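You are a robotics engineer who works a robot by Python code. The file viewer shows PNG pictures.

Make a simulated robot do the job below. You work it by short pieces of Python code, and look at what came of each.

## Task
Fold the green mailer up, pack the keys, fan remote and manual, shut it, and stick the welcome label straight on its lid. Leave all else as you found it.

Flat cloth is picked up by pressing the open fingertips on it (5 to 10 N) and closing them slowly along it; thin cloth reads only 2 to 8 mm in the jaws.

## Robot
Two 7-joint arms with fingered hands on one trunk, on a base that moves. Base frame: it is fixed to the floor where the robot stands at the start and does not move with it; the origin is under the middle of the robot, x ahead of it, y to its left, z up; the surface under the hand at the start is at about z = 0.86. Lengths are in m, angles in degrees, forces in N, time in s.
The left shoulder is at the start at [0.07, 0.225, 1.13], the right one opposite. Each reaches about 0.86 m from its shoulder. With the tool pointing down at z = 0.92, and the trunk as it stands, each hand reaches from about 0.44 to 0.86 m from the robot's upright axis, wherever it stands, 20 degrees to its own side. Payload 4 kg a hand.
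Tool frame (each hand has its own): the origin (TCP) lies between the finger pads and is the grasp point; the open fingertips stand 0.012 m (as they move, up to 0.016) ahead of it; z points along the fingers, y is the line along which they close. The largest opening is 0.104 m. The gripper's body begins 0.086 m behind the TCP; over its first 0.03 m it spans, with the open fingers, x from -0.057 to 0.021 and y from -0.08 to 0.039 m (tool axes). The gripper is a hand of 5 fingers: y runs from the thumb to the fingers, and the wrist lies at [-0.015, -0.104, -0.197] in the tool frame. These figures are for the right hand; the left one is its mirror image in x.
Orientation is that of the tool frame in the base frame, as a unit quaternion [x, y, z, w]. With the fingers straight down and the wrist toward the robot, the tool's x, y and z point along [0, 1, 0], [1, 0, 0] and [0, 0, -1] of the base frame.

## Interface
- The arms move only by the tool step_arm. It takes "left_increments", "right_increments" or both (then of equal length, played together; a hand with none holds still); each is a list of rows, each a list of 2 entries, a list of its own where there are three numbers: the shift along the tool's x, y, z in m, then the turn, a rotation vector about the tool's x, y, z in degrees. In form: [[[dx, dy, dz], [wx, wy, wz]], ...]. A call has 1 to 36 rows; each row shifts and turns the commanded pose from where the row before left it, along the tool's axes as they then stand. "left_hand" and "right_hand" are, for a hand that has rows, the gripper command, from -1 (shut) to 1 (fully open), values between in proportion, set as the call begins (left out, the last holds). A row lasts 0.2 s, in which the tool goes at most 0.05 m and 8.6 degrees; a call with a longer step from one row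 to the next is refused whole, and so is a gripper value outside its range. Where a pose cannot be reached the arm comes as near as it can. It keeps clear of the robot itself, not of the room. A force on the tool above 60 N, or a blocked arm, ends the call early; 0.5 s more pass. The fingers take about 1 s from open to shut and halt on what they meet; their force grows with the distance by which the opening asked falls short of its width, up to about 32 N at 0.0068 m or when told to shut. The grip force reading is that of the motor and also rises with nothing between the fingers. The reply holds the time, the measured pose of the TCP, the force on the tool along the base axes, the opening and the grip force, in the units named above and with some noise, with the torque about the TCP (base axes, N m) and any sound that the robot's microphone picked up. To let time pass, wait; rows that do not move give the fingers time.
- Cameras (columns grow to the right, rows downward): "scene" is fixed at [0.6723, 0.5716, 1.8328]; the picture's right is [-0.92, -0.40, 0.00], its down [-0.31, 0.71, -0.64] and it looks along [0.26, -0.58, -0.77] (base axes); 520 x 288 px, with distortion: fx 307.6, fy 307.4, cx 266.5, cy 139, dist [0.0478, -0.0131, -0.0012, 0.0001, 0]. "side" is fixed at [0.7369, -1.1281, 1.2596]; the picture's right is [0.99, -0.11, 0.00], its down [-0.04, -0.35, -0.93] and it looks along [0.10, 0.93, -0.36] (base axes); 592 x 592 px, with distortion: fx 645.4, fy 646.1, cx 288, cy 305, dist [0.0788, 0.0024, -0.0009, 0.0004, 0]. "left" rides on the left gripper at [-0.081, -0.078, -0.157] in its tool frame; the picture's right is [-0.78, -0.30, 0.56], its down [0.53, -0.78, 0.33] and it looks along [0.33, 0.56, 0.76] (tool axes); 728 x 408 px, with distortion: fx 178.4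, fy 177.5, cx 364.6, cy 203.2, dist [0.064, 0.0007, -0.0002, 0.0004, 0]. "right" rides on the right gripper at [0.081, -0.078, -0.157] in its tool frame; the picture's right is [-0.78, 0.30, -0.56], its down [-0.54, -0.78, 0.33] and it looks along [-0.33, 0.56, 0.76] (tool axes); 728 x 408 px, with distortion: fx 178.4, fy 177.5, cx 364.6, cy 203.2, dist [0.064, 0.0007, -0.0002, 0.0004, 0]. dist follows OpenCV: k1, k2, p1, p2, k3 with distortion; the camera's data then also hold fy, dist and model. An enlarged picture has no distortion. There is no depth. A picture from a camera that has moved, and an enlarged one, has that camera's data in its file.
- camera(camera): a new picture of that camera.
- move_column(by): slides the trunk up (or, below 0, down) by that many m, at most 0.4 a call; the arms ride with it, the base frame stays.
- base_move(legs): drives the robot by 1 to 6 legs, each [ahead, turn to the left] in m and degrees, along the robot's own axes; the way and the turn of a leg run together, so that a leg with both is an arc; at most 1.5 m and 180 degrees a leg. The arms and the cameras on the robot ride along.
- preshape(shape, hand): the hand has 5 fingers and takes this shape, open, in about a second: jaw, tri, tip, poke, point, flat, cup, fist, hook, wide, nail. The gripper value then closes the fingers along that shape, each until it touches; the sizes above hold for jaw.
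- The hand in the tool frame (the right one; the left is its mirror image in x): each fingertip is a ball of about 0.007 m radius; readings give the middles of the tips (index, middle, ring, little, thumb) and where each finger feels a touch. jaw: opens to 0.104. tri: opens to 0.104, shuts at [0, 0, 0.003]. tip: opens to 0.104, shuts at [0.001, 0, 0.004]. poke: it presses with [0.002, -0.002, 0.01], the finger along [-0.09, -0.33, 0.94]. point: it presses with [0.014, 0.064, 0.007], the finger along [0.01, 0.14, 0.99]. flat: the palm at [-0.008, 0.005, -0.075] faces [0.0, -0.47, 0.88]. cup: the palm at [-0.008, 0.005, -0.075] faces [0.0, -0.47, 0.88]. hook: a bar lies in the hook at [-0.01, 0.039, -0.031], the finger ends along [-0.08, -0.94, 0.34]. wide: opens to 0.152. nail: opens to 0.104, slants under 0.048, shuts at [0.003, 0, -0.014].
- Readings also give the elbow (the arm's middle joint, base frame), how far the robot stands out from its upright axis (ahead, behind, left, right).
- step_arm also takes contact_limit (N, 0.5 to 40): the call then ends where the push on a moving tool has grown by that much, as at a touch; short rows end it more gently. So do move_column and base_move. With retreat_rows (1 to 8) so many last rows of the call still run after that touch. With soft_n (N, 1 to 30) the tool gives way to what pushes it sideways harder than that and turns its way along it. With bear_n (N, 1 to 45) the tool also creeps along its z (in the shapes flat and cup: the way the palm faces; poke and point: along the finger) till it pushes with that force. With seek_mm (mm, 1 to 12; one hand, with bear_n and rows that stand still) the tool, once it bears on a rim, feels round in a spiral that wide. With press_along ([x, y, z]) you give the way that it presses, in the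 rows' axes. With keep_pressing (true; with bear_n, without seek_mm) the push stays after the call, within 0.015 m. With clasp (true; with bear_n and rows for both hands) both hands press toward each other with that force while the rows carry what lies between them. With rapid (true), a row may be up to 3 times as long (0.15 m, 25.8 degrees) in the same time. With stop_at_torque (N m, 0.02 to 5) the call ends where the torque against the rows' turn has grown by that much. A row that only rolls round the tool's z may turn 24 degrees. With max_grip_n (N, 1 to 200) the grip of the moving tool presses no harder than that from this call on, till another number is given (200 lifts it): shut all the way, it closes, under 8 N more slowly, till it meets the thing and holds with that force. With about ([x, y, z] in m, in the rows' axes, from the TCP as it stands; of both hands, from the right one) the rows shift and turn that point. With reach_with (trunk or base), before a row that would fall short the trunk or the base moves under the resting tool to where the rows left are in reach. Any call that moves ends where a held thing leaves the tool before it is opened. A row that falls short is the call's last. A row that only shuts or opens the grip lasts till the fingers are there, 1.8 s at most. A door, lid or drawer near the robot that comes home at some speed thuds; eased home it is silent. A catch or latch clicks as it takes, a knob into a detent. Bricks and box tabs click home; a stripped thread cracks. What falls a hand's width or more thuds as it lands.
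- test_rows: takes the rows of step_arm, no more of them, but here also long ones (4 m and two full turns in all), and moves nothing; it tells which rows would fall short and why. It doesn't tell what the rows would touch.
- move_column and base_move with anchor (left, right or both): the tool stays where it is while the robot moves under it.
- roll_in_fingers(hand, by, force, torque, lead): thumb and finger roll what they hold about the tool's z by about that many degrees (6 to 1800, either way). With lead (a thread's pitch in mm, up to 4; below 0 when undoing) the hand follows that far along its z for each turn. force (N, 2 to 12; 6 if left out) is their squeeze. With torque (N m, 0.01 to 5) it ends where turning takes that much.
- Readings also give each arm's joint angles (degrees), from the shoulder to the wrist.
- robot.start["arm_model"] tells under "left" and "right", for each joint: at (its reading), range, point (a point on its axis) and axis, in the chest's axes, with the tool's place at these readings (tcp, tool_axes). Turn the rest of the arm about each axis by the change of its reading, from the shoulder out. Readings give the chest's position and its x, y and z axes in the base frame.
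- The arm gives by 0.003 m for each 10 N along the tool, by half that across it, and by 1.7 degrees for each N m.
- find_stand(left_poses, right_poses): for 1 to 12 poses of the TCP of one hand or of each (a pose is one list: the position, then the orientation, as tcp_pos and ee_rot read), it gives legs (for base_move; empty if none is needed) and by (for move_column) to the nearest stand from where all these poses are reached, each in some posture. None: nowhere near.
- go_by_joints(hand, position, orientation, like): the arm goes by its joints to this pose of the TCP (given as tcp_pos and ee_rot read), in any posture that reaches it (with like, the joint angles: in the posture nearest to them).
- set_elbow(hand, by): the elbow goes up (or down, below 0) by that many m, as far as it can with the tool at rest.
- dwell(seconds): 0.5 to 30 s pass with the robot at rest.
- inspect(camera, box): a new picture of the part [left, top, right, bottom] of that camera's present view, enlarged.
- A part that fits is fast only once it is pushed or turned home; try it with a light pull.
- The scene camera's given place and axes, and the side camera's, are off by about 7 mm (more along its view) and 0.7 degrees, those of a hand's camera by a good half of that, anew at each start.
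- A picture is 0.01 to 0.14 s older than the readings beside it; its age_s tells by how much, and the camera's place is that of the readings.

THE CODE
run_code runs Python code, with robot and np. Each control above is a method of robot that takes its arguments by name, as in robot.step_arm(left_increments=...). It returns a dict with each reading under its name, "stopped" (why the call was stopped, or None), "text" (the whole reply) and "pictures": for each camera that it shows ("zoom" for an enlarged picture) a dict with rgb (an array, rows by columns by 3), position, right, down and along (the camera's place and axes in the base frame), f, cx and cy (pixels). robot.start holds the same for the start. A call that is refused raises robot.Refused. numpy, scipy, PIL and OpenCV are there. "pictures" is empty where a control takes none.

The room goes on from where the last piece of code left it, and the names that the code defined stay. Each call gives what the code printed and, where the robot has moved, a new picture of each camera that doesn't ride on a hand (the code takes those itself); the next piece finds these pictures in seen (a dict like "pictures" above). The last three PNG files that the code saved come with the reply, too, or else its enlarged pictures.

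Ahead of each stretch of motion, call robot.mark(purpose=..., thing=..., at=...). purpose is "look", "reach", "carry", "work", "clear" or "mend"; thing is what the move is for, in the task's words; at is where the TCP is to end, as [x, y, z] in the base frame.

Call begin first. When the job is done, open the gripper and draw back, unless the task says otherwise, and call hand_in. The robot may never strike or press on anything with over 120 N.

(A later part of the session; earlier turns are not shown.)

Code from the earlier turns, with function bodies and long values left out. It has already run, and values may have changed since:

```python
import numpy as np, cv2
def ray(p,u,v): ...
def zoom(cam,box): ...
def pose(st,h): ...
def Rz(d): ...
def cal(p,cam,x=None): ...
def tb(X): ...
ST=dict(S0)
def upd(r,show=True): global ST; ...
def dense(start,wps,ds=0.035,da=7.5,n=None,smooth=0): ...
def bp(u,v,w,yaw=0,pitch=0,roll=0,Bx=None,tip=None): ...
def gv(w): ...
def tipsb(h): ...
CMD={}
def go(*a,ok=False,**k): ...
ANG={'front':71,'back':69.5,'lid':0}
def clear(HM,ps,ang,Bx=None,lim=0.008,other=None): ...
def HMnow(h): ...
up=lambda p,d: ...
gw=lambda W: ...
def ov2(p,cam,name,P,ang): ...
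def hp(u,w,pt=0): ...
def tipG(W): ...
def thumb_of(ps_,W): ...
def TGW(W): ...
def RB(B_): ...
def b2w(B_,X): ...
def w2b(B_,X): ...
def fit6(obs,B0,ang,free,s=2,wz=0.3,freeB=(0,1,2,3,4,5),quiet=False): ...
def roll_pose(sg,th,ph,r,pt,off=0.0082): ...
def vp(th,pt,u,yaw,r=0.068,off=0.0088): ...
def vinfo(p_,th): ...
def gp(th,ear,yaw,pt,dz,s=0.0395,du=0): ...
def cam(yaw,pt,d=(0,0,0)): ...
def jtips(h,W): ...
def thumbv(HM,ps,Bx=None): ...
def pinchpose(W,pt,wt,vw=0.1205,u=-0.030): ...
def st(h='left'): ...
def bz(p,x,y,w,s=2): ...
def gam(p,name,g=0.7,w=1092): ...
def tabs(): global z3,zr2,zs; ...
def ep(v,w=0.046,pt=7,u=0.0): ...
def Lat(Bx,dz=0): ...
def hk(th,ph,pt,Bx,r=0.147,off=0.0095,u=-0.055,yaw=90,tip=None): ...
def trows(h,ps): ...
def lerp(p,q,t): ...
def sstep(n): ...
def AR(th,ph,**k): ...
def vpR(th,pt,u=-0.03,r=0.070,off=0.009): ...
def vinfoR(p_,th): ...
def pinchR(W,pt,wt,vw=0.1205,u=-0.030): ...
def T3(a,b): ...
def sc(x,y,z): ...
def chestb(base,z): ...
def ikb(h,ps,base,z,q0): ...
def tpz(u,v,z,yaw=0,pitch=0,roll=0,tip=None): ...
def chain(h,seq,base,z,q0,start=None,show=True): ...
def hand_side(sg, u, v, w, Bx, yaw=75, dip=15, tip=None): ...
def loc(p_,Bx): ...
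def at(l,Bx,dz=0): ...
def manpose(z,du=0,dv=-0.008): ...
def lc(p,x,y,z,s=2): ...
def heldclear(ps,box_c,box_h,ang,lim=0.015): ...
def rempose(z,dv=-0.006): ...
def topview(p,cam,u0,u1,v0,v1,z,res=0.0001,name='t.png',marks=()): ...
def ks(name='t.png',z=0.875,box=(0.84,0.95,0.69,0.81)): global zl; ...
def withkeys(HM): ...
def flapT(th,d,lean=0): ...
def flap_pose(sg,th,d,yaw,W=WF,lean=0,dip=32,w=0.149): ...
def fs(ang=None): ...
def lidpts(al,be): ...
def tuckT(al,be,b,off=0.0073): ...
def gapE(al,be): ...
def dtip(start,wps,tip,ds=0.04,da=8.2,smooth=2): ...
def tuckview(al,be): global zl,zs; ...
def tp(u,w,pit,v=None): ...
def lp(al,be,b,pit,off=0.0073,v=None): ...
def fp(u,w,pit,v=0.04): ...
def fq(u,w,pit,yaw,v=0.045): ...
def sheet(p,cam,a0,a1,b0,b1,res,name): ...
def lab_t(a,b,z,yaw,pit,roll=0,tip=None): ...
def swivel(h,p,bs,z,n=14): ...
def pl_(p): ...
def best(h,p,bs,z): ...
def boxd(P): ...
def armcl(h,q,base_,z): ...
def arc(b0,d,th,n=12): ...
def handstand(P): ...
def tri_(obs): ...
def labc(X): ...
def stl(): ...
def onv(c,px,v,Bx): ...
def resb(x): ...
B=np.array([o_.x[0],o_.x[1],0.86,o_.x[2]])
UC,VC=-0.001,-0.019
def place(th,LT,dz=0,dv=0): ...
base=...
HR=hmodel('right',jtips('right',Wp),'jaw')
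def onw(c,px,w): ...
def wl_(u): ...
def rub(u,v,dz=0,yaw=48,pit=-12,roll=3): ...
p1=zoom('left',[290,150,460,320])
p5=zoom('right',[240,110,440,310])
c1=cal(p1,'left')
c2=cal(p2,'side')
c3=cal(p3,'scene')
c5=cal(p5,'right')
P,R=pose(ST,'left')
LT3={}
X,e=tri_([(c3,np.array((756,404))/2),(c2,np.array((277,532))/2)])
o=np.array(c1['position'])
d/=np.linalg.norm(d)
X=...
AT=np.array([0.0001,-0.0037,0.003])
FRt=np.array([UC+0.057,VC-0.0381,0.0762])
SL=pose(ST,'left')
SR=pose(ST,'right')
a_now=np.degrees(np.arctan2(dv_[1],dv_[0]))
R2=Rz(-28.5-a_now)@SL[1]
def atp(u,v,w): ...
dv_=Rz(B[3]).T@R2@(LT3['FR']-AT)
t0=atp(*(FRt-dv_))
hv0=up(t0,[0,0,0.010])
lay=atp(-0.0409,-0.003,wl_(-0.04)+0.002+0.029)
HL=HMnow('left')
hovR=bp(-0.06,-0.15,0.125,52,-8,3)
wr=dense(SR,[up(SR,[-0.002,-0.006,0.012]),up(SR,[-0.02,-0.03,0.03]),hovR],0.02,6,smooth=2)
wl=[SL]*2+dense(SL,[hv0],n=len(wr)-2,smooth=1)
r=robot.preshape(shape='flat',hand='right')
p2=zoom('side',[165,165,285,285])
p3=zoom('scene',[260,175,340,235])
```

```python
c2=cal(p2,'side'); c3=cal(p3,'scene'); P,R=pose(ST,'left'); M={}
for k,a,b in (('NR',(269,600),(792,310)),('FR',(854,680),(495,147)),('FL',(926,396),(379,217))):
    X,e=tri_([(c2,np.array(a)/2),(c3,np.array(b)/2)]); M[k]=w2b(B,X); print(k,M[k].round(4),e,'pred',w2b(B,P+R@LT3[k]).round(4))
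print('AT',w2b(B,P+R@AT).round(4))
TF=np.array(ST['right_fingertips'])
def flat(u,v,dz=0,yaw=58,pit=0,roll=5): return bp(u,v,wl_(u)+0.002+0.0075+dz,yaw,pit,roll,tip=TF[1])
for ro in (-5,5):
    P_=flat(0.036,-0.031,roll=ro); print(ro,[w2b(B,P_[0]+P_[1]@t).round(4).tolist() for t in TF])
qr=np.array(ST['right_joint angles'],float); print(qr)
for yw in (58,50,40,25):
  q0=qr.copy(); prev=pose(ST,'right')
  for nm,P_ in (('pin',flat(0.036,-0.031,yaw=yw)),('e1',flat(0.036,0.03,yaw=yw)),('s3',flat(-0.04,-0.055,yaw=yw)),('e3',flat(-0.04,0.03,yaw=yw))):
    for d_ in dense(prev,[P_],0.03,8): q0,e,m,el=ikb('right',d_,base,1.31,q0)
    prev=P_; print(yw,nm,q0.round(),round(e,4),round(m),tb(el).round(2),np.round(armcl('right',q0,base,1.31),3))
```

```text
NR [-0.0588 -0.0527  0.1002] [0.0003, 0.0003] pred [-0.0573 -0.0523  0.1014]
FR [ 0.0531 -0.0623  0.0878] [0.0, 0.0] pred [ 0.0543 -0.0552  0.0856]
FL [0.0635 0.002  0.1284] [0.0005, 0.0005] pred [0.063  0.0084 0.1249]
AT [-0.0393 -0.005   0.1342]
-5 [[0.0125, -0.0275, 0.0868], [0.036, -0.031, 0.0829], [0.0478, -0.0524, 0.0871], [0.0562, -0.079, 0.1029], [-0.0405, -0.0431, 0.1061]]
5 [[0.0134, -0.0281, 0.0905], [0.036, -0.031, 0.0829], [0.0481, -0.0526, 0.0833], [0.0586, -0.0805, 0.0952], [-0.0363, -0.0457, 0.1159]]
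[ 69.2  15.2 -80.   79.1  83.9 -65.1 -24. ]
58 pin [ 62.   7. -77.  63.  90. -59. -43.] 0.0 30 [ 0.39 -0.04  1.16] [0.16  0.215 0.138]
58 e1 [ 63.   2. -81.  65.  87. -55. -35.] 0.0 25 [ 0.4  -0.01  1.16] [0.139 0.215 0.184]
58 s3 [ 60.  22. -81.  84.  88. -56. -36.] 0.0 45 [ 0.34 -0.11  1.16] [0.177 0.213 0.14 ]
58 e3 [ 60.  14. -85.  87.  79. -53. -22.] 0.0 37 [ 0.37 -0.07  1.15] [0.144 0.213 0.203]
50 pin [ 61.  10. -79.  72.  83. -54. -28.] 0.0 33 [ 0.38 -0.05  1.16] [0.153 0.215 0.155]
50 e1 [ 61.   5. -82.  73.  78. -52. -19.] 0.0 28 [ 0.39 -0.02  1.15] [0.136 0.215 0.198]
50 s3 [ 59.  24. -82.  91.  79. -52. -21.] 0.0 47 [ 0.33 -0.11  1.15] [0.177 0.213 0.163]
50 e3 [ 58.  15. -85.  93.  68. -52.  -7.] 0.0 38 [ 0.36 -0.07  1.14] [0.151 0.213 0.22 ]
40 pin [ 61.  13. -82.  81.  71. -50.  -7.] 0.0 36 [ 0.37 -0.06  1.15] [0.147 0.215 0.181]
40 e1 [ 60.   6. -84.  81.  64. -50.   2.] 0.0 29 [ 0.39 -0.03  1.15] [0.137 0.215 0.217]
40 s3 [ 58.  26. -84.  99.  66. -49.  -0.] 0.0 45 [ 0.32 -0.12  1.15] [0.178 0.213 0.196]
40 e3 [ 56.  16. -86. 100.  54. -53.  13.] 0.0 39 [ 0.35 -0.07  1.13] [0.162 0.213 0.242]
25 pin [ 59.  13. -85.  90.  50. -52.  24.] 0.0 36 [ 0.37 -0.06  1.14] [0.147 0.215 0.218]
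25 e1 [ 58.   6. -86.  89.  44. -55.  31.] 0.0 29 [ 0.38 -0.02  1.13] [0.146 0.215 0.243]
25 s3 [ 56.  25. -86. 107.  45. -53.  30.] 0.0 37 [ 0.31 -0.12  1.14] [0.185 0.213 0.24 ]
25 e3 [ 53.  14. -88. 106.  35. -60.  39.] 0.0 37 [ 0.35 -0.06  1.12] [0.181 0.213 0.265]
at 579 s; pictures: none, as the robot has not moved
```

```python
def flat(u,v,dz=0,yaw=58,pit=0,roll=-5): return bp(u,v,wl_(u)+0.002+0.0075+dz,yaw,pit,roll,tip=TF[1])
LT3={k:R.T@(b2w(B,M[k])-P) for k in M}
R2=Rz(1.8)@R; dv_=Rz(B[3]).T@R2@(LT3['FR']-AT)
t0=atp(*(FRt-dv_)); lay=atp(-0.0405,-0.0015,wl_(-0.04)+0.002+0.029)
print(w2b(B,t0[0]).round(4),w2b(B,lay[0]).round(4),clear(HL,lay,ANG,lim=0.012))
r=go(left=[up(t0,[0,0,0.003]),t0,lay],ds=0.004,quiet=True,ok=True); fs()
p2=zoom('side',[165,165,285,285]); gam(p2,'b.png',0.6,1184)
p3=zoom('scene',[260,175,340,235]); gam(p3,'c.png',0.6,1040)
```

```text
[-0.04   -0.0017  0.1269] [-0.0423 -0.0005  0.1068] wrist-outL:8 wrist-spL:9
None None FL [ 0.2 -0.7  0.9] FR [0.3 0.  0.1]
L [[-0.0067, -0.0027, 0.0029], [0.0107, -0.0037, 0.0028], [0.0269, -0.0052, 0.0005], None, [-0.0009, -0.0037, 0.003]] R None
   W 0.0 g 7.4 fing [-0.0383 -0.004   0.1073] thumb [-0.0389  0.0016  0.0968] tips y [ 0.0009  0.0019  0.0011  0.0015 -0.0101]
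   W 0.096 g 0.0 fing [ 0.0019 -0.07    0.1311] thumb [-0.0516 -0.0776  0.1647] tips y [0.096  0.1057 0.0968 0.0733 0.0575]
at 582 s; pictures: scene, side, b.png, c.png
```

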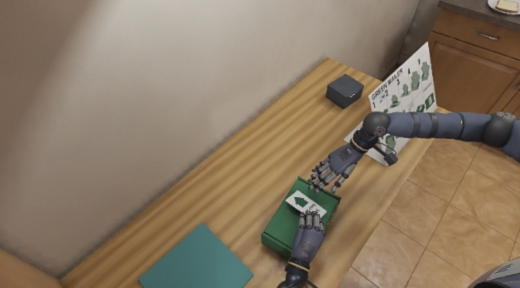

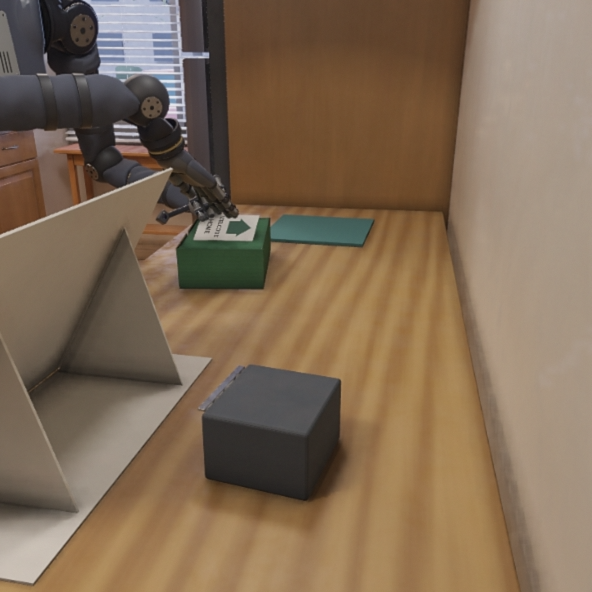

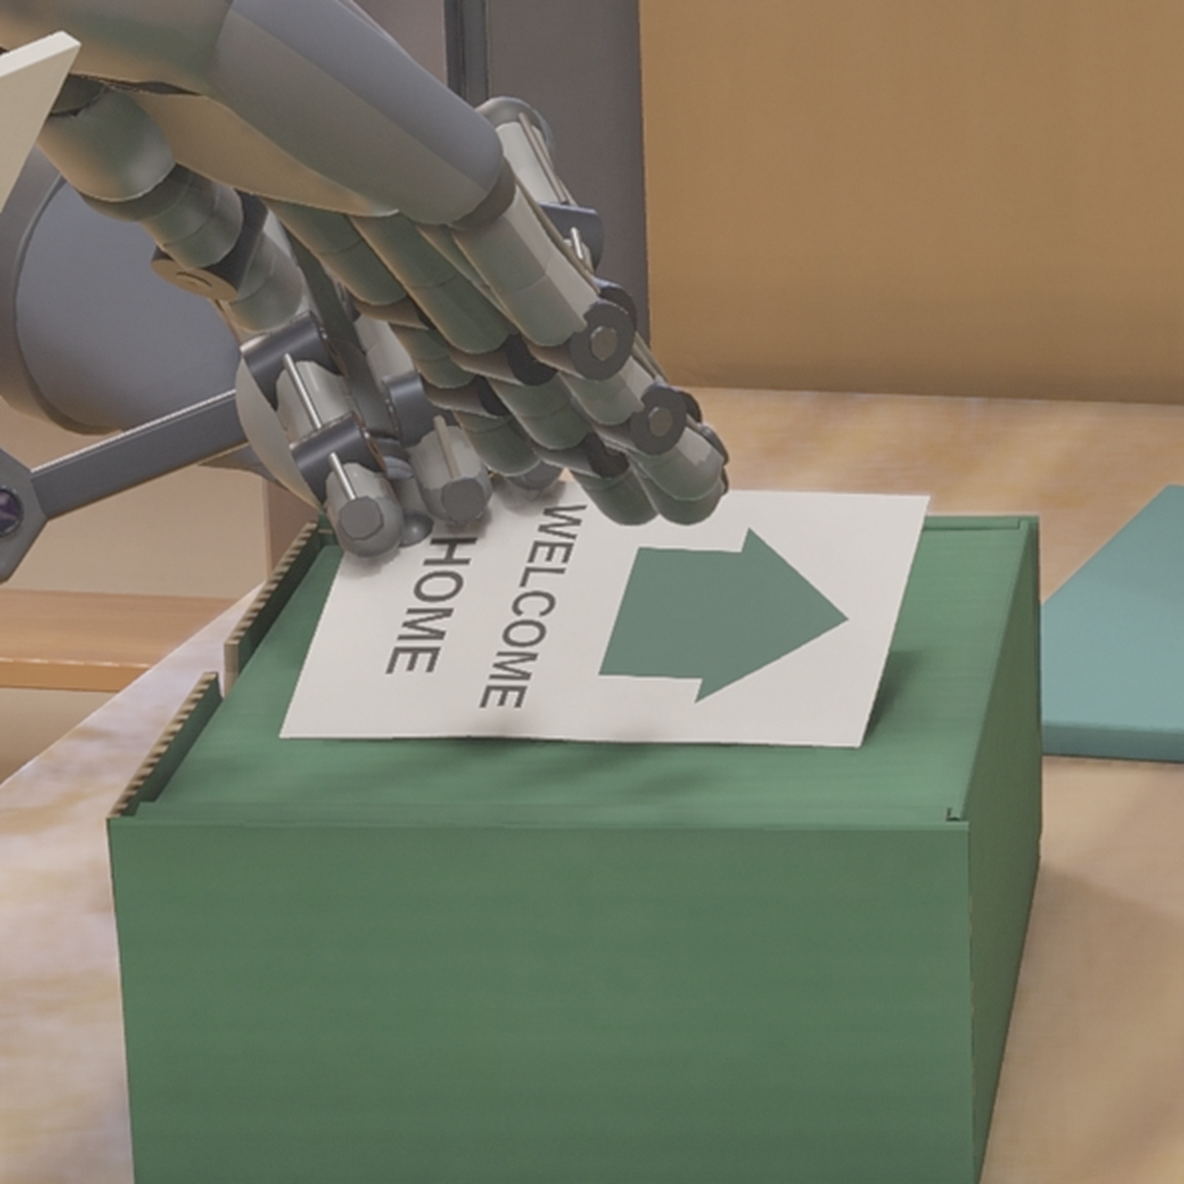

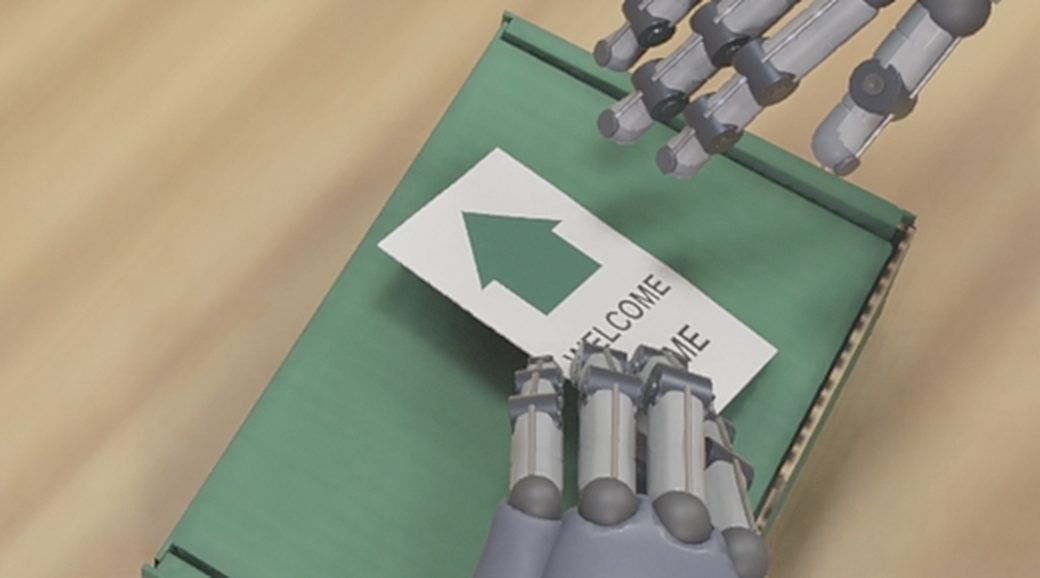

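```python
def meas(O):
    c2=cal(p2,'side'); c3=cal(p3,'scene'); M={}
    for k,(a,b) in O.items():
        X,e=tri_([(c2,np.array(a)/2),(c3,np.array(b)/2)]); M[k]=w2b(B,X); print(k,M[k].round(4),e)
    for a,b in (('NR','FR'),('NL','FL')):
        if a in M and b in M: d=M[b]-M[a]; print(a,b,'angle',np.degrees(np.arctan2(d[1],d[0])).round(2),np.linalg.norm(d).round(4))
    for a,b in (('FR','FL'),('NR','NL')):
        if a in M and b in M: d=M[b]-M[a]; print(a,b,'angle',(np.degrees(np.arctan2(d[1],d[0]))-90).round(2),np.linalg.norm(d).round(4))
    return M
M=meas({'NR':((278,737),(777,352)),'FR':((859,747),(498,148)),'FL':((930,496),(377,244))})
P,R=pose(ST,'left'); print('AT',w2b(B,P+R@AT).round(4)); TF=np.array(ST['right_fingertips']); print(TF)
```

```text
NR [-0.0587 -0.0513  0.0729] [0.0003, 0.0003]
FR [ 0.0544 -0.0688  0.0765] [0.0001, 0.0001]
FL [0.0639 0.0008 0.1086] [0.0004, 0.0004]
NR FR angle -8.76 0.1145
FR FL angle -7.82 0.0772
AT [-0.0389 -0.0012  0.1027]
[[ 0.0115  0.096  -0.0241]
 [-0.0111  0.1057 -0.0195]
 [-0.032   0.0968 -0.0246]
 [-0.0553  0.0733 -0.0332]
 [ 0.0393  0.0575 -0.0472]]
at 582 s; pictures: none, as the robot has not moved
```

```python
SL=pose(ST,'left'); mid_=b2w(B,(M['NR']+M['FR'])/2); Q=Rz(8.5); tg=b2w(B,[UC,VC-0.0381,(M['NR'][2]+M['FR'][2])/2])
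adj=(tg+Q@(SL[0]-mid_),Q@SL[1]); print(w2b(B,adj[0]).round(4),clear(HL,adj,ANG,lim=0.012))
r=go(left=[adj],da=2.5,ds=0.004,quiet=True,ok=True); fs()
p2=zoom('side',[165,165,285,285]); gam(p2,'b.png',0.6,1184)
p3=zoom('scene',[260,175,340,235]); gam(p3,'c.png',0.6,1040)
```

```text
[-0.048  -0.0036  0.107 ] wrist-outL:5 wrist-spL:7 wrist-front:8 wrist-feL:10 wrist-inL:11
None None FL [-0.6  0.4 -0.7] FR [ 0.3 -0.2  0. ]
L [[-0.0068, -0.0029, 0.0039], [0.0109, -0.0046, 0.0031], [0.0261, -0.0053, 0.0006], None, [-0.0011, -0.0036, 0.0031]] R None
   W 0.0 g 7.5 fing [-0.0455 -0.0074  0.1083] thumb [-0.0469 -0.0021  0.0978] tips y [ 0.0009  0.0019  0.0011  0.0015 -0.0101]
   W 0.096 g 0.0 fing [ 0.0016 -0.0701  0.1313] thumb [-0.0519 -0.0778  0.1649] tips y [0.096  0.1057 0.0968 0.0733 0.0575]
at 583 s; pictures: scene, side, b.png, c.png
```

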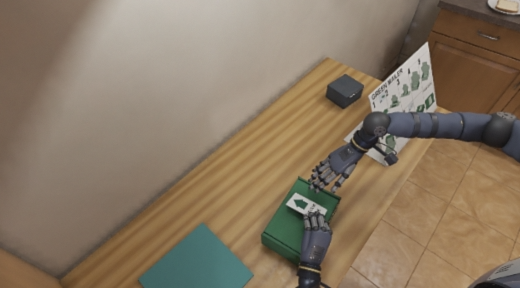

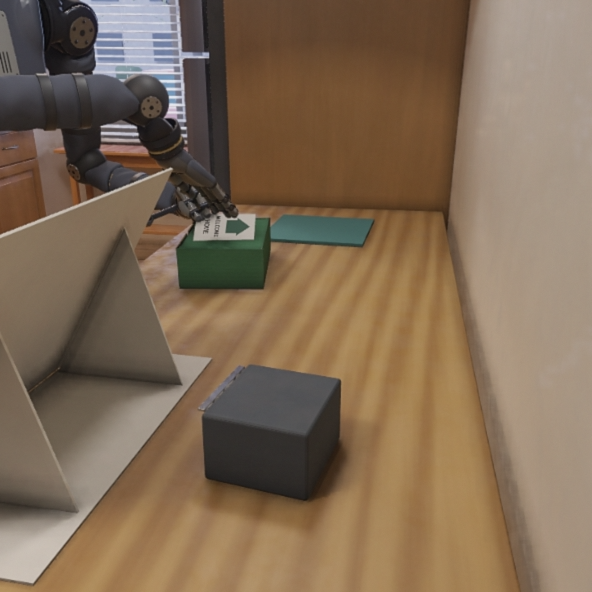

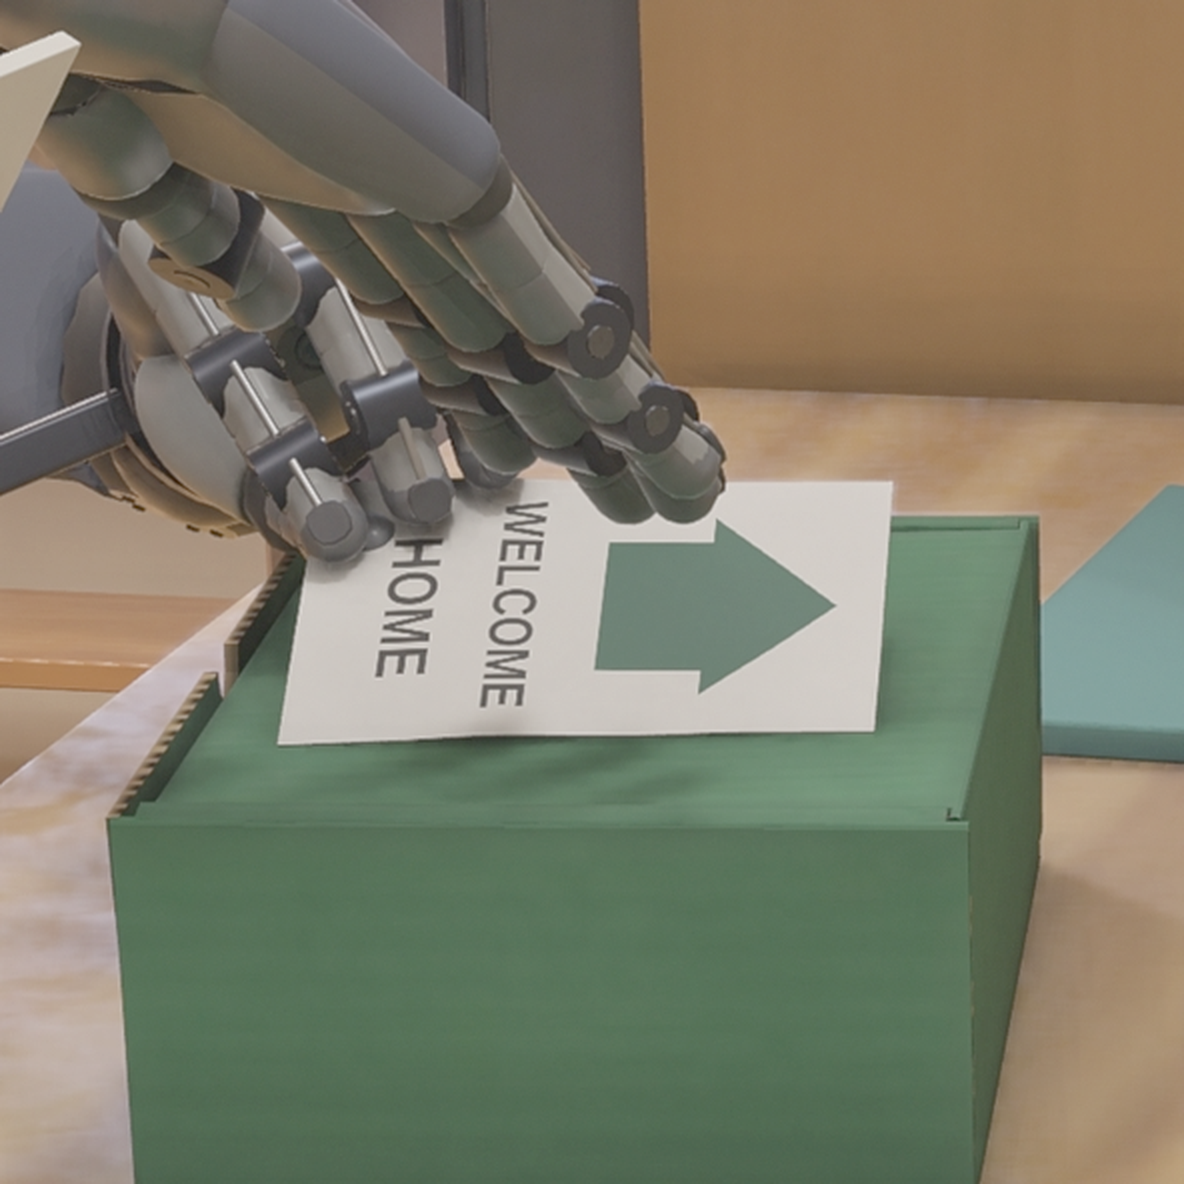

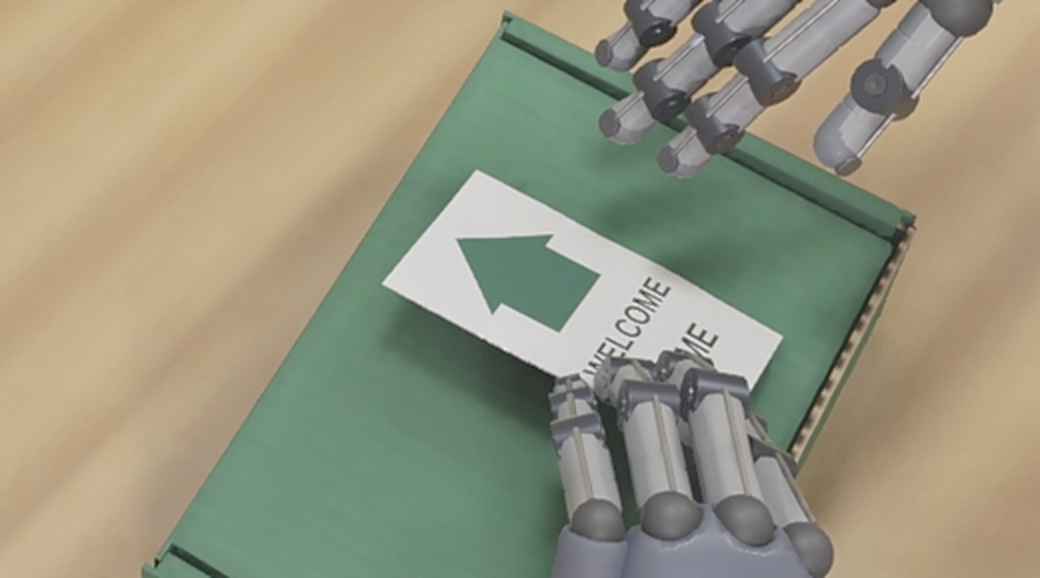

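```python
M=meas({'NR':((277,744),(783,336)),'FR':((873,731),(477,170)),'FL':((892,481),(382,285))})
P,R=pose(ST,'left'); print('AT',w2b(B,P+R@AT).round(4))
```

```text
NR [-0.058  -0.0574  0.0732] [0.0003, 0.0003]
FR [ 0.0563 -0.0574  0.0766] [0.0002, 0.0002]
FL [0.0555 0.0128 0.1088] [0.0003, 0.0003]
NR FR angle 0.01 0.1143
FR FL angle 0.69 0.0773
AT [-0.0466 -0.0048  0.1037]
at 583 s; pictures: none, as the robot has not moved
```

```python
r=robot.step_arm(left_increments=[[[0,0,0],[0,0,0]]]*2,left_hand=gv(0.016)); upd(r,False); fs()
p2=zoom('side',[165,165,285,285]); gam(p2,'b.png',0.6,1184)
p3=zoom('scene',[260,175,340,235]); gam(p3,'c.png',0.6,1040)
p1=zoom('left',[330,200,420,280]); gam(p1,'a.png',0.55,1100)
```

```text
None None FL [ 0.1 -0.5 -0.2] FR [ 0.2 -0.3  0.9]
L [None, None, None, None, [0.0007, -0.0154, 0.003]] R None
   W 0.0228 g 0.2 fing [-0.0462 -0.0128  0.1206] thumb [-0.0445  0.0035  0.0865] tips y [ 0.015   0.0148  0.0148  0.0185 -0.0227]
   W 0.096 g 0.0 fing [ 0.0018 -0.07    0.1311] thumb [-0.0517 -0.0776  0.1647] tips y [0.096  0.1057 0.0968 0.0733 0.0575]
at 585 s; pictures: scene, side, b.png, c.png, a.png
```

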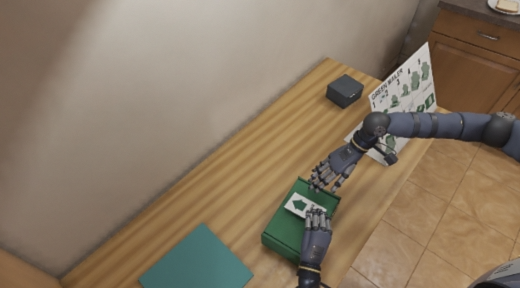

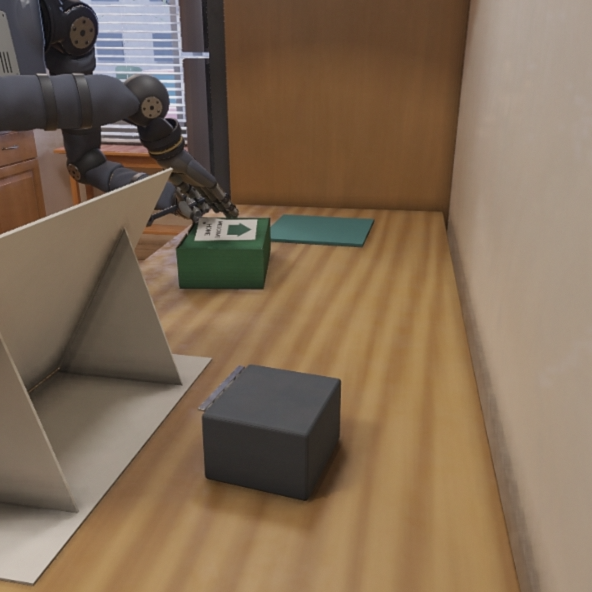

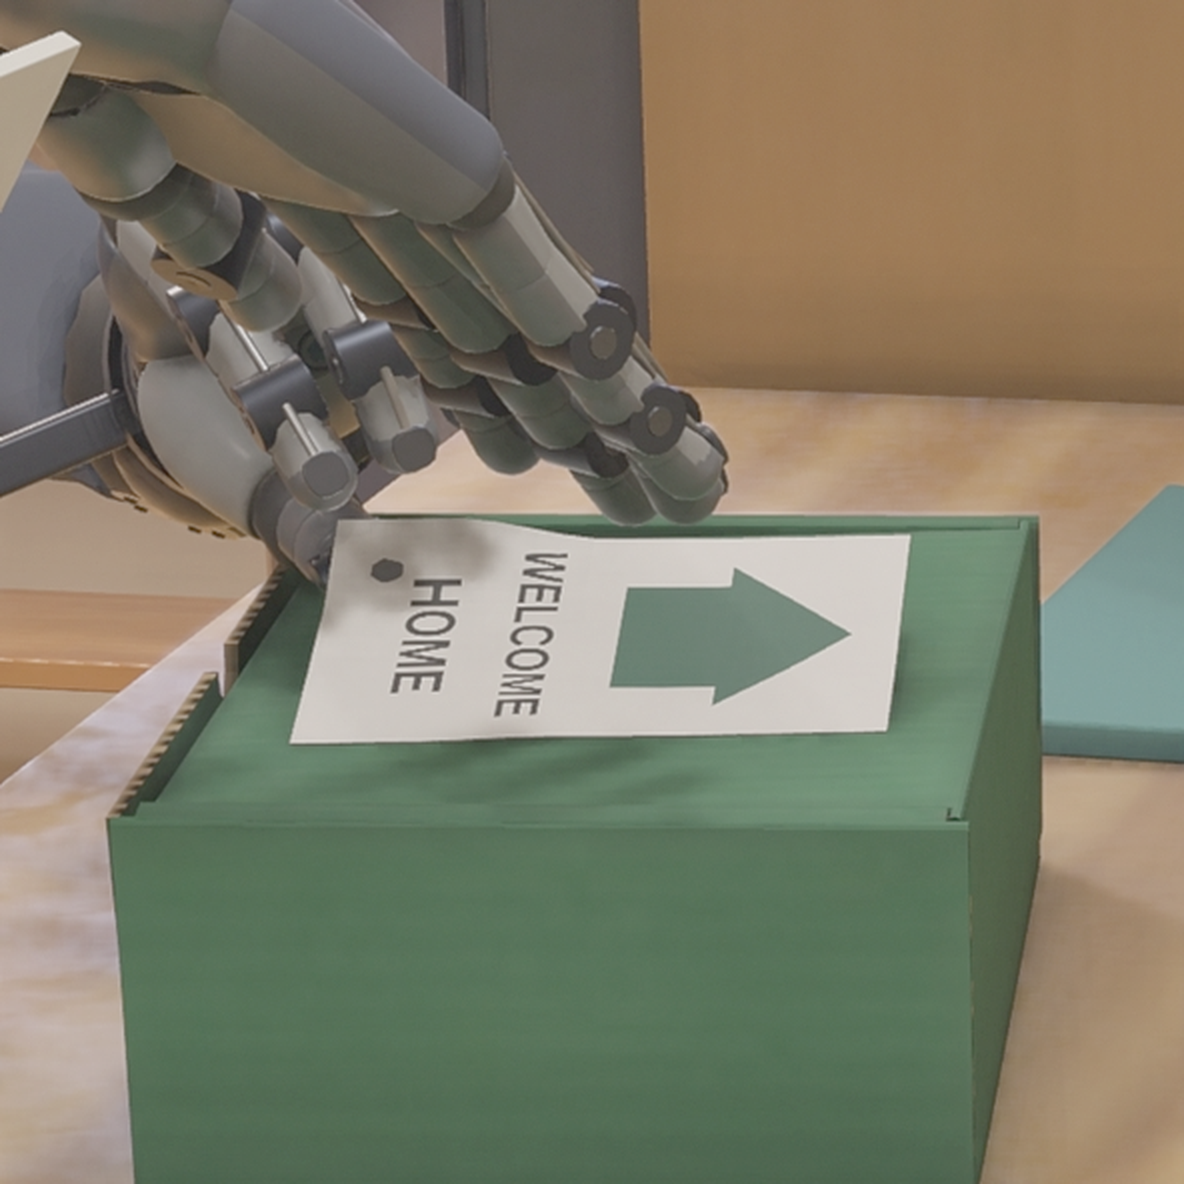

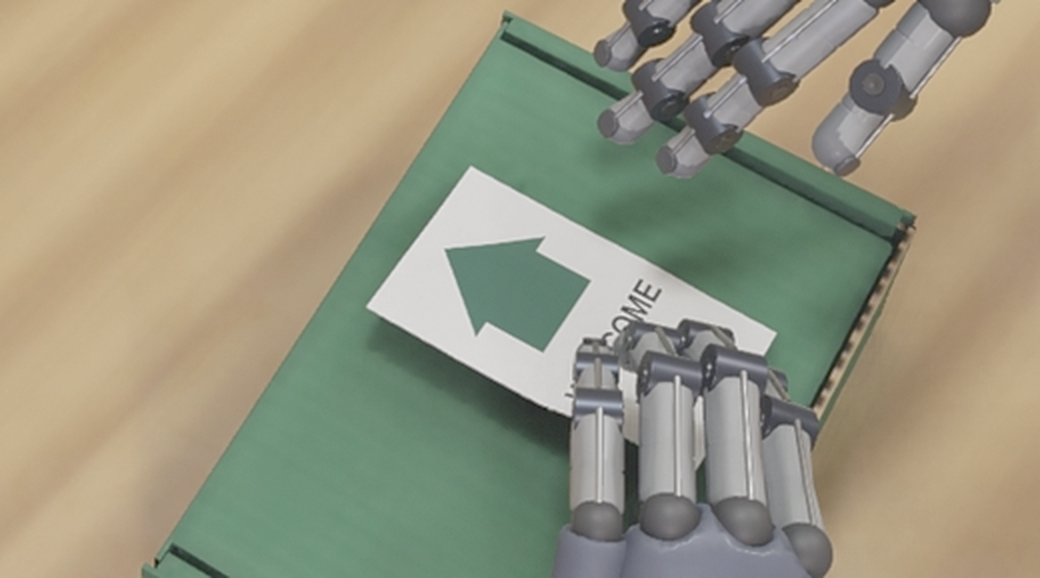

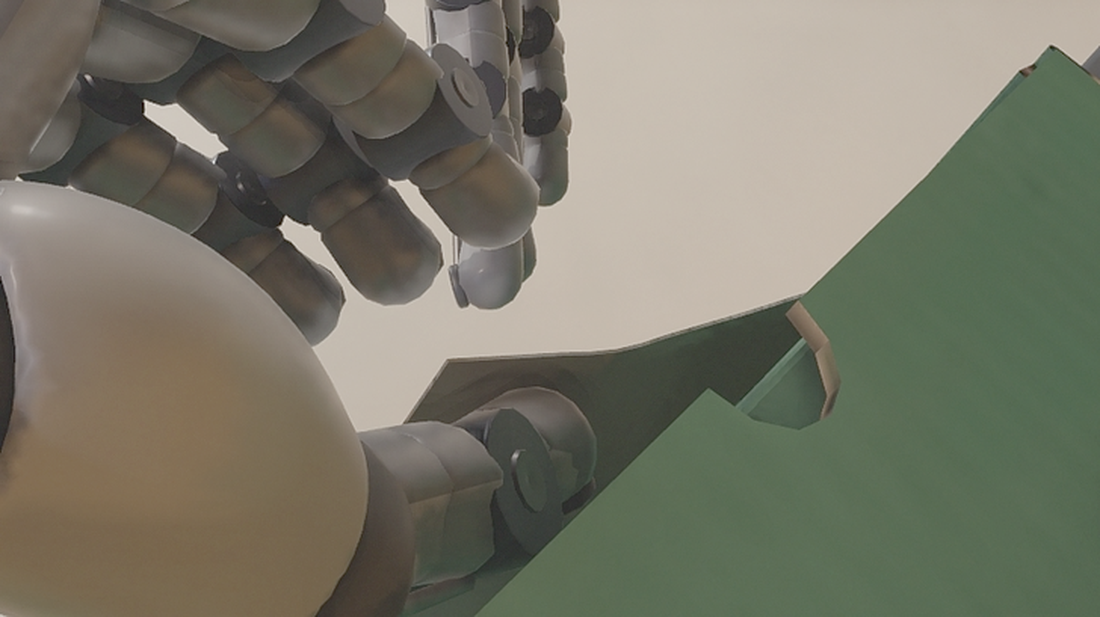

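```python
M=meas({'NR':((289,743),(777,334)),'FR':((886,731),(471,166)),'FL':((911,534),(366,307))})
for ro in (-5,-2,0):
    P_=flat(0.039,-0.031,roll=ro,pit=3); print(ro,[w2b(B,P_[0]+P_[1]@t).round(4).tolist() for t in TF])
def flat(u,v,dz=0,yaw=58,pit=3,roll=-1): return bp(u,v,wl_(u)+0.002+0.0075+dz,yaw,pit,roll,tip=TF[1])
SR=pose(ST,'right'); a1=flat(0.039,-0.032,0.016)
print(trows('right',dense(SR,[a1,flat(0.039,-0.031,-0.012)]))[:30])
HL=HMnow('left'); SL=pose(ST,'left'); Wl=SL[0]+HL[1]@SL[1].T
for P_ in (a1,flat(0.039,-0.031,-0.008)):
    print([(np.linalg.norm(Wl-(P_[0]+P_[1]@t),axis=1)-HL[2]-0.008).min().round(3) for t in TF],w2b(B,P_[0]+P_[1]@TF[4]).round(4))
```

```text
NR [-0.0559 -0.057   0.0733] [0.0001, 0.0001]
FR [ 0.0588 -0.0577  0.0767] [0.0002, 0.0002]
FL [0.0586 0.0167 0.0971] [0.0002, 0.0002]
NR FR angle -0.33 0.1147
FR FL angle 0.1 0.0771
-5 [[0.0144, -0.0272, 0.0851], [0.039, -0.031, 0.083], [0.0514, -0.0496, 0.0894], [0.0577, -0.0819, 0.0988], [-0.0318, -0.045, 0.1036]]
-2 [[0.0145, -0.0273, 0.0863], [0.039, -0.031, 0.083], [0.0517, -0.0498, 0.0883], [0.0585, -0.0823, 0.0965], [-0.0308, -0.0458, 0.1063]]
0 [[0.0146, -0.0274, 0.0871], [0.039, -0.031, 0.083], [0.0519, -0.0498, 0.0876], [0.059, -0.0825, 0.095], [-0.03, -0.0463, 0.1081]]
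every row is in reach
right fi
[np.float64(0.041), np.float64(0.063), np.float64(0.081), np.float64(0.105), np.float64(0.024)] [-0.0304 -0.0471  0.1232]
[np.float64(0.051), np.float64(0.075), np.float64(0.089), np.float64(0.11), np.float64(0.027)] [-0.0304 -0.0461  0.0992]
at 585 s; pictures: scene, side
```

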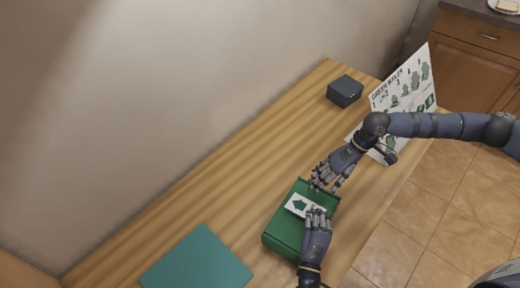

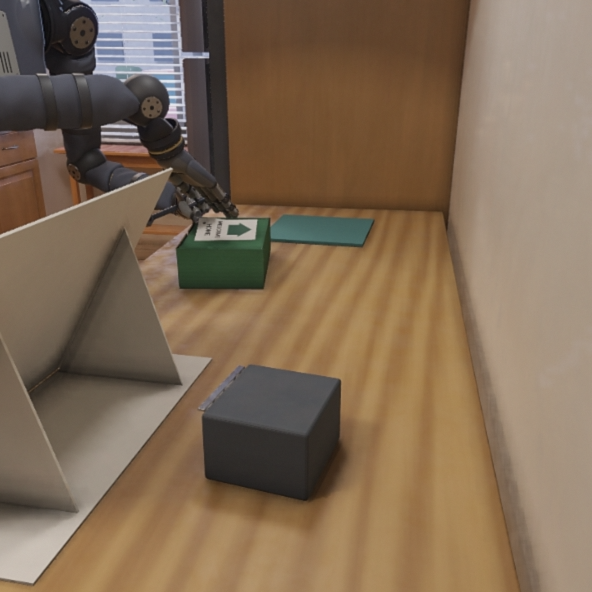

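```python
def prs(P_,d,yaw=58): 
    y_=np.array([np.cos(np.radians(yaw)),np.sin(np.radians(yaw)),0]); return up(P_,np.array([0,0,-d])-0.27*d*y_)
c0=flat(0.039,-0.030)
robot.mark(purpose='work',thing='welcome label',at=c0[0].round(3).tolist())
r=go(right=[a1],ds=0.025,quiet=True,ok=True)
r=go(right=[c0,prs(c0,0.024)],ds=0.005,quiet=True,ok=True,contact_limit=11); fs()
p2=zoom('side',[165,165,285,285]); gam(p2,'b.png',0.6,1184)
p3=zoom('scene',[260,175,340,235]); gam(p3,'c.png',0.6,1040)
p5=zoom('right',[270,90,470,290]); gam(p5,'a.png',0.7,1456)
print(ST['right_fingertips'],tipsb('right').round(4))
```

```text
stopped in row 9 (right hand): the force on the tool changed by as much as was asked; the commanded pose now lies on the row's line, as far along as the tool got None FL [0.4 1.  0.3] FR [0.1 0.5 5.5]
L [None, None, None, None, [0.0015, -0.0133, 0.0063]] R [[0.014, 0.0941, -0.0192], [-0.0096, 0.1067, -0.0157], [-0.0316, 0.0964, -0.0166], None, None]
   W 0.0194 g 0.1 fing [-0.0465 -0.0125  0.1205] thumb [-0.0455  0.0029  0.0887] tips y [ 0.015   0.0148  0.0148  0.0185 -0.0202]
   W 0.096 g 0.1 fing [ 0.0251 -0.0298  0.0826] thumb [-0.0328 -0.0485  0.1008] tips y [0.0959 0.1079 0.0968 0.0737 0.0575]
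[[0.0123, 0.0959, -0.025], [-0.0107, 0.1079, -0.0213], [-0.0322, 0.0968, -0.0231], [-0.0542, 0.0737, -0.0335], [0.0393, 0.0575, -0.0472]] [[ 0.0121 -0.0289  0.0835]
 [ 0.0381 -0.0307  0.0817]
 [ 0.0503 -0.0517  0.0828]
 [ 0.0559 -0.0837  0.0912]
 [-0.0328 -0.0485  0.1008]]
at 589 s; pictures: scene, side, b.png, c.png, a.png
```

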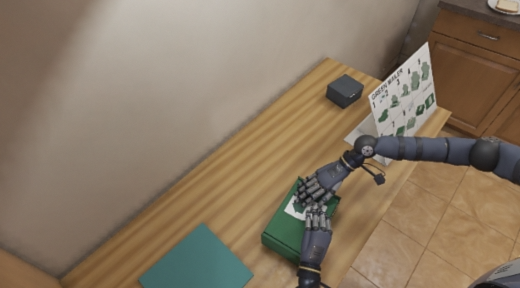

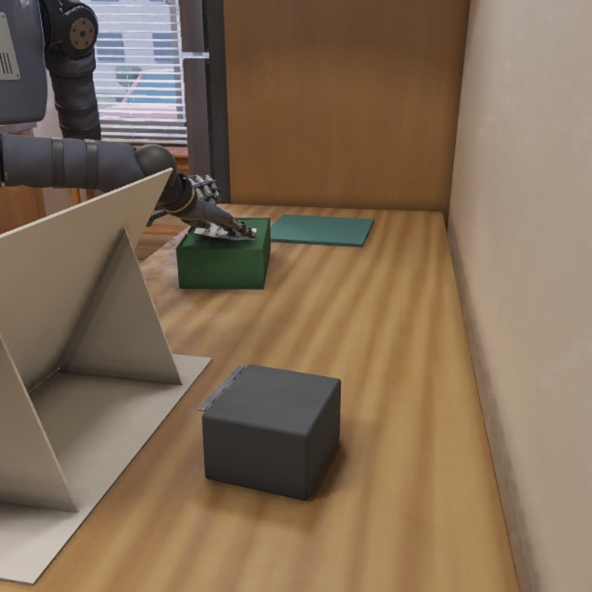

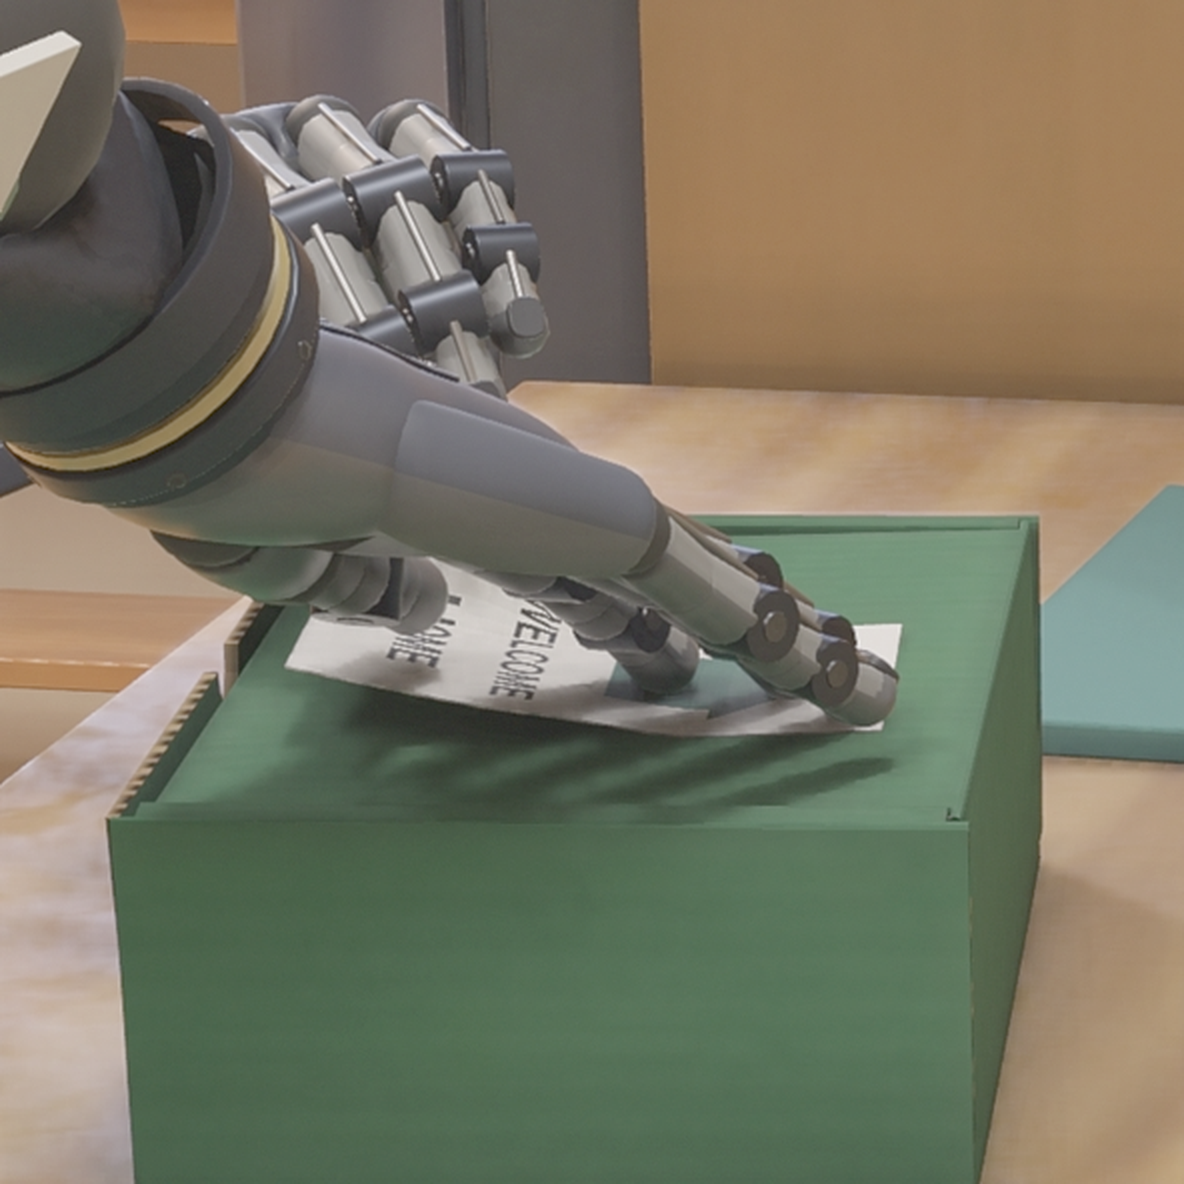

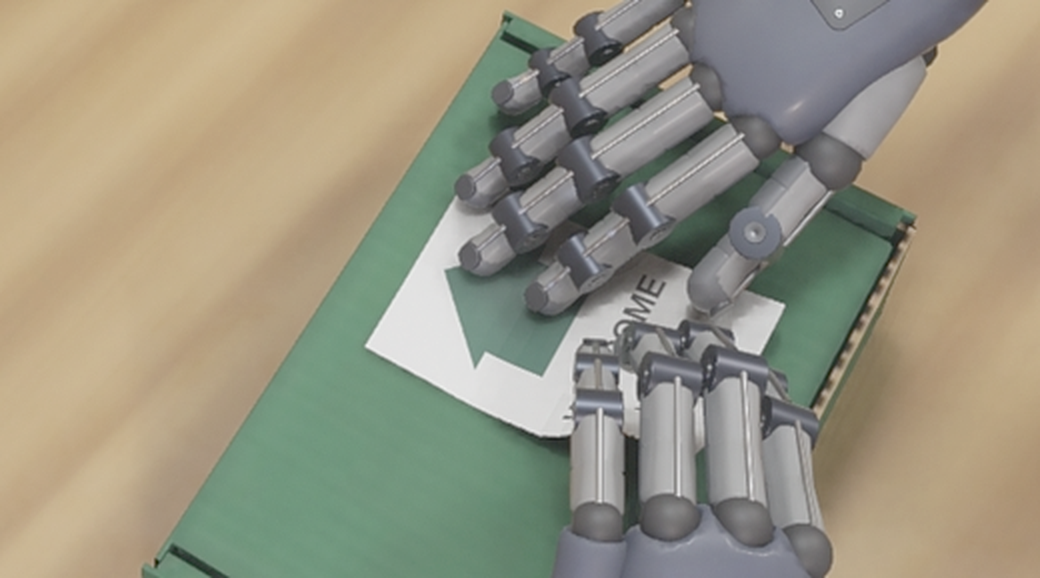

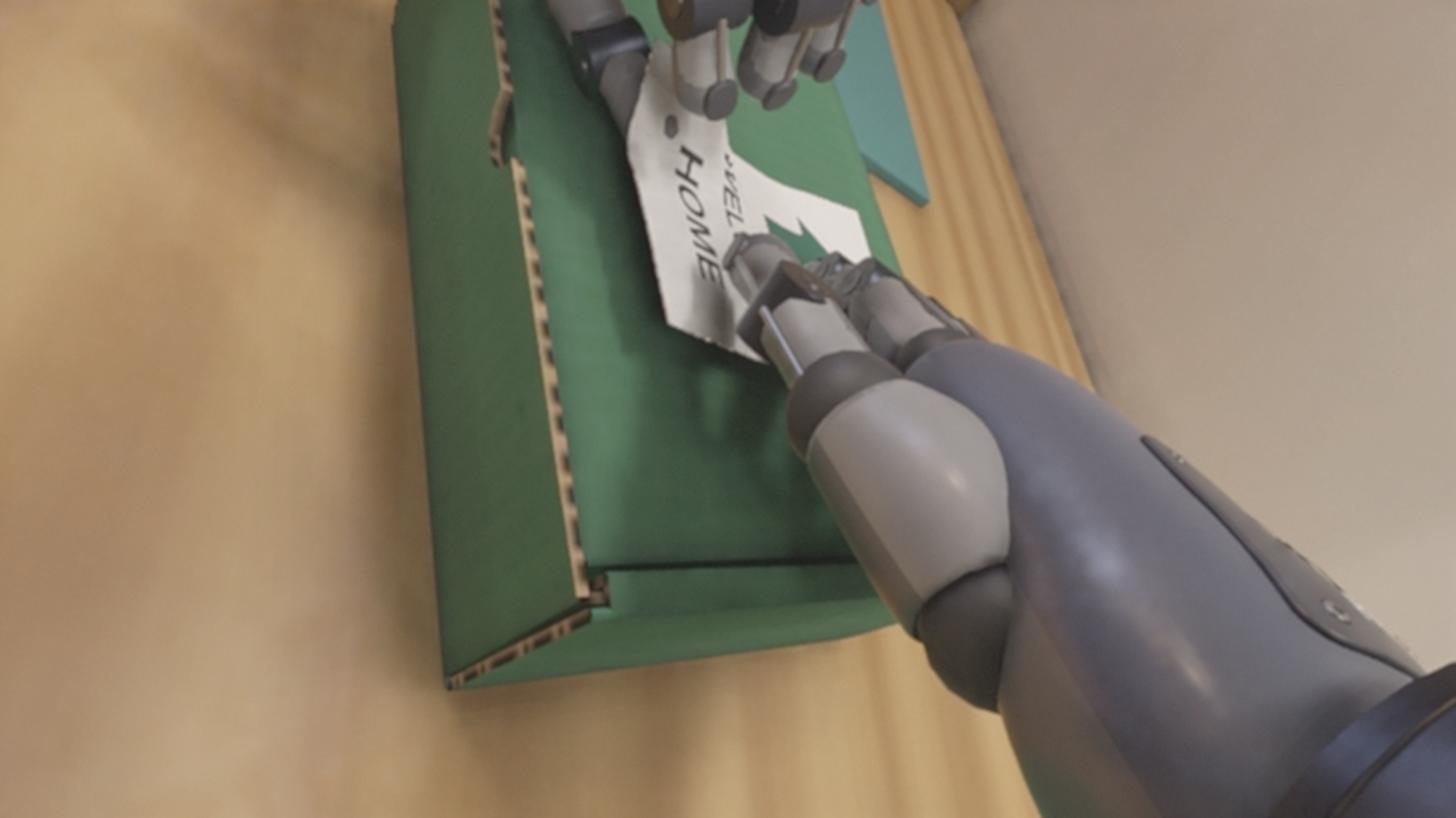

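```python
M=meas({'FL':((902,624),(364,346)),'NR':((284,668),(784,304))})
c2=cal(p2,'side'); c3=cal(p3,'scene')
print('FR side',onw(c2,(882,730),0.0767).round(4),'edge',onw(c2,(680,736),0.0756).round(4))
for px in ((364,346),(451,201),(420,377),(470,406)): print(px,onw(c3,px,0.0765).round(4))
```

```text
FL [0.0564 0.0201 0.0778] [0.0003, 0.0003]
NR [-0.0551 -0.0597  0.0888] [0.0006, 0.0006]
FR side [ 0.0578 -0.0573  0.0767] edge [ 0.0193 -0.0585  0.0756]
(364, 346) [0.057  0.0195 0.0765]
(451, 201) [ 0.0583 -0.0423  0.0765]
(420, 377) [0.0361 0.0195 0.0765]
(470, 406) [0.0175 0.0199 0.0765]
at 589 s; pictures: none, as the robot has not moved
```

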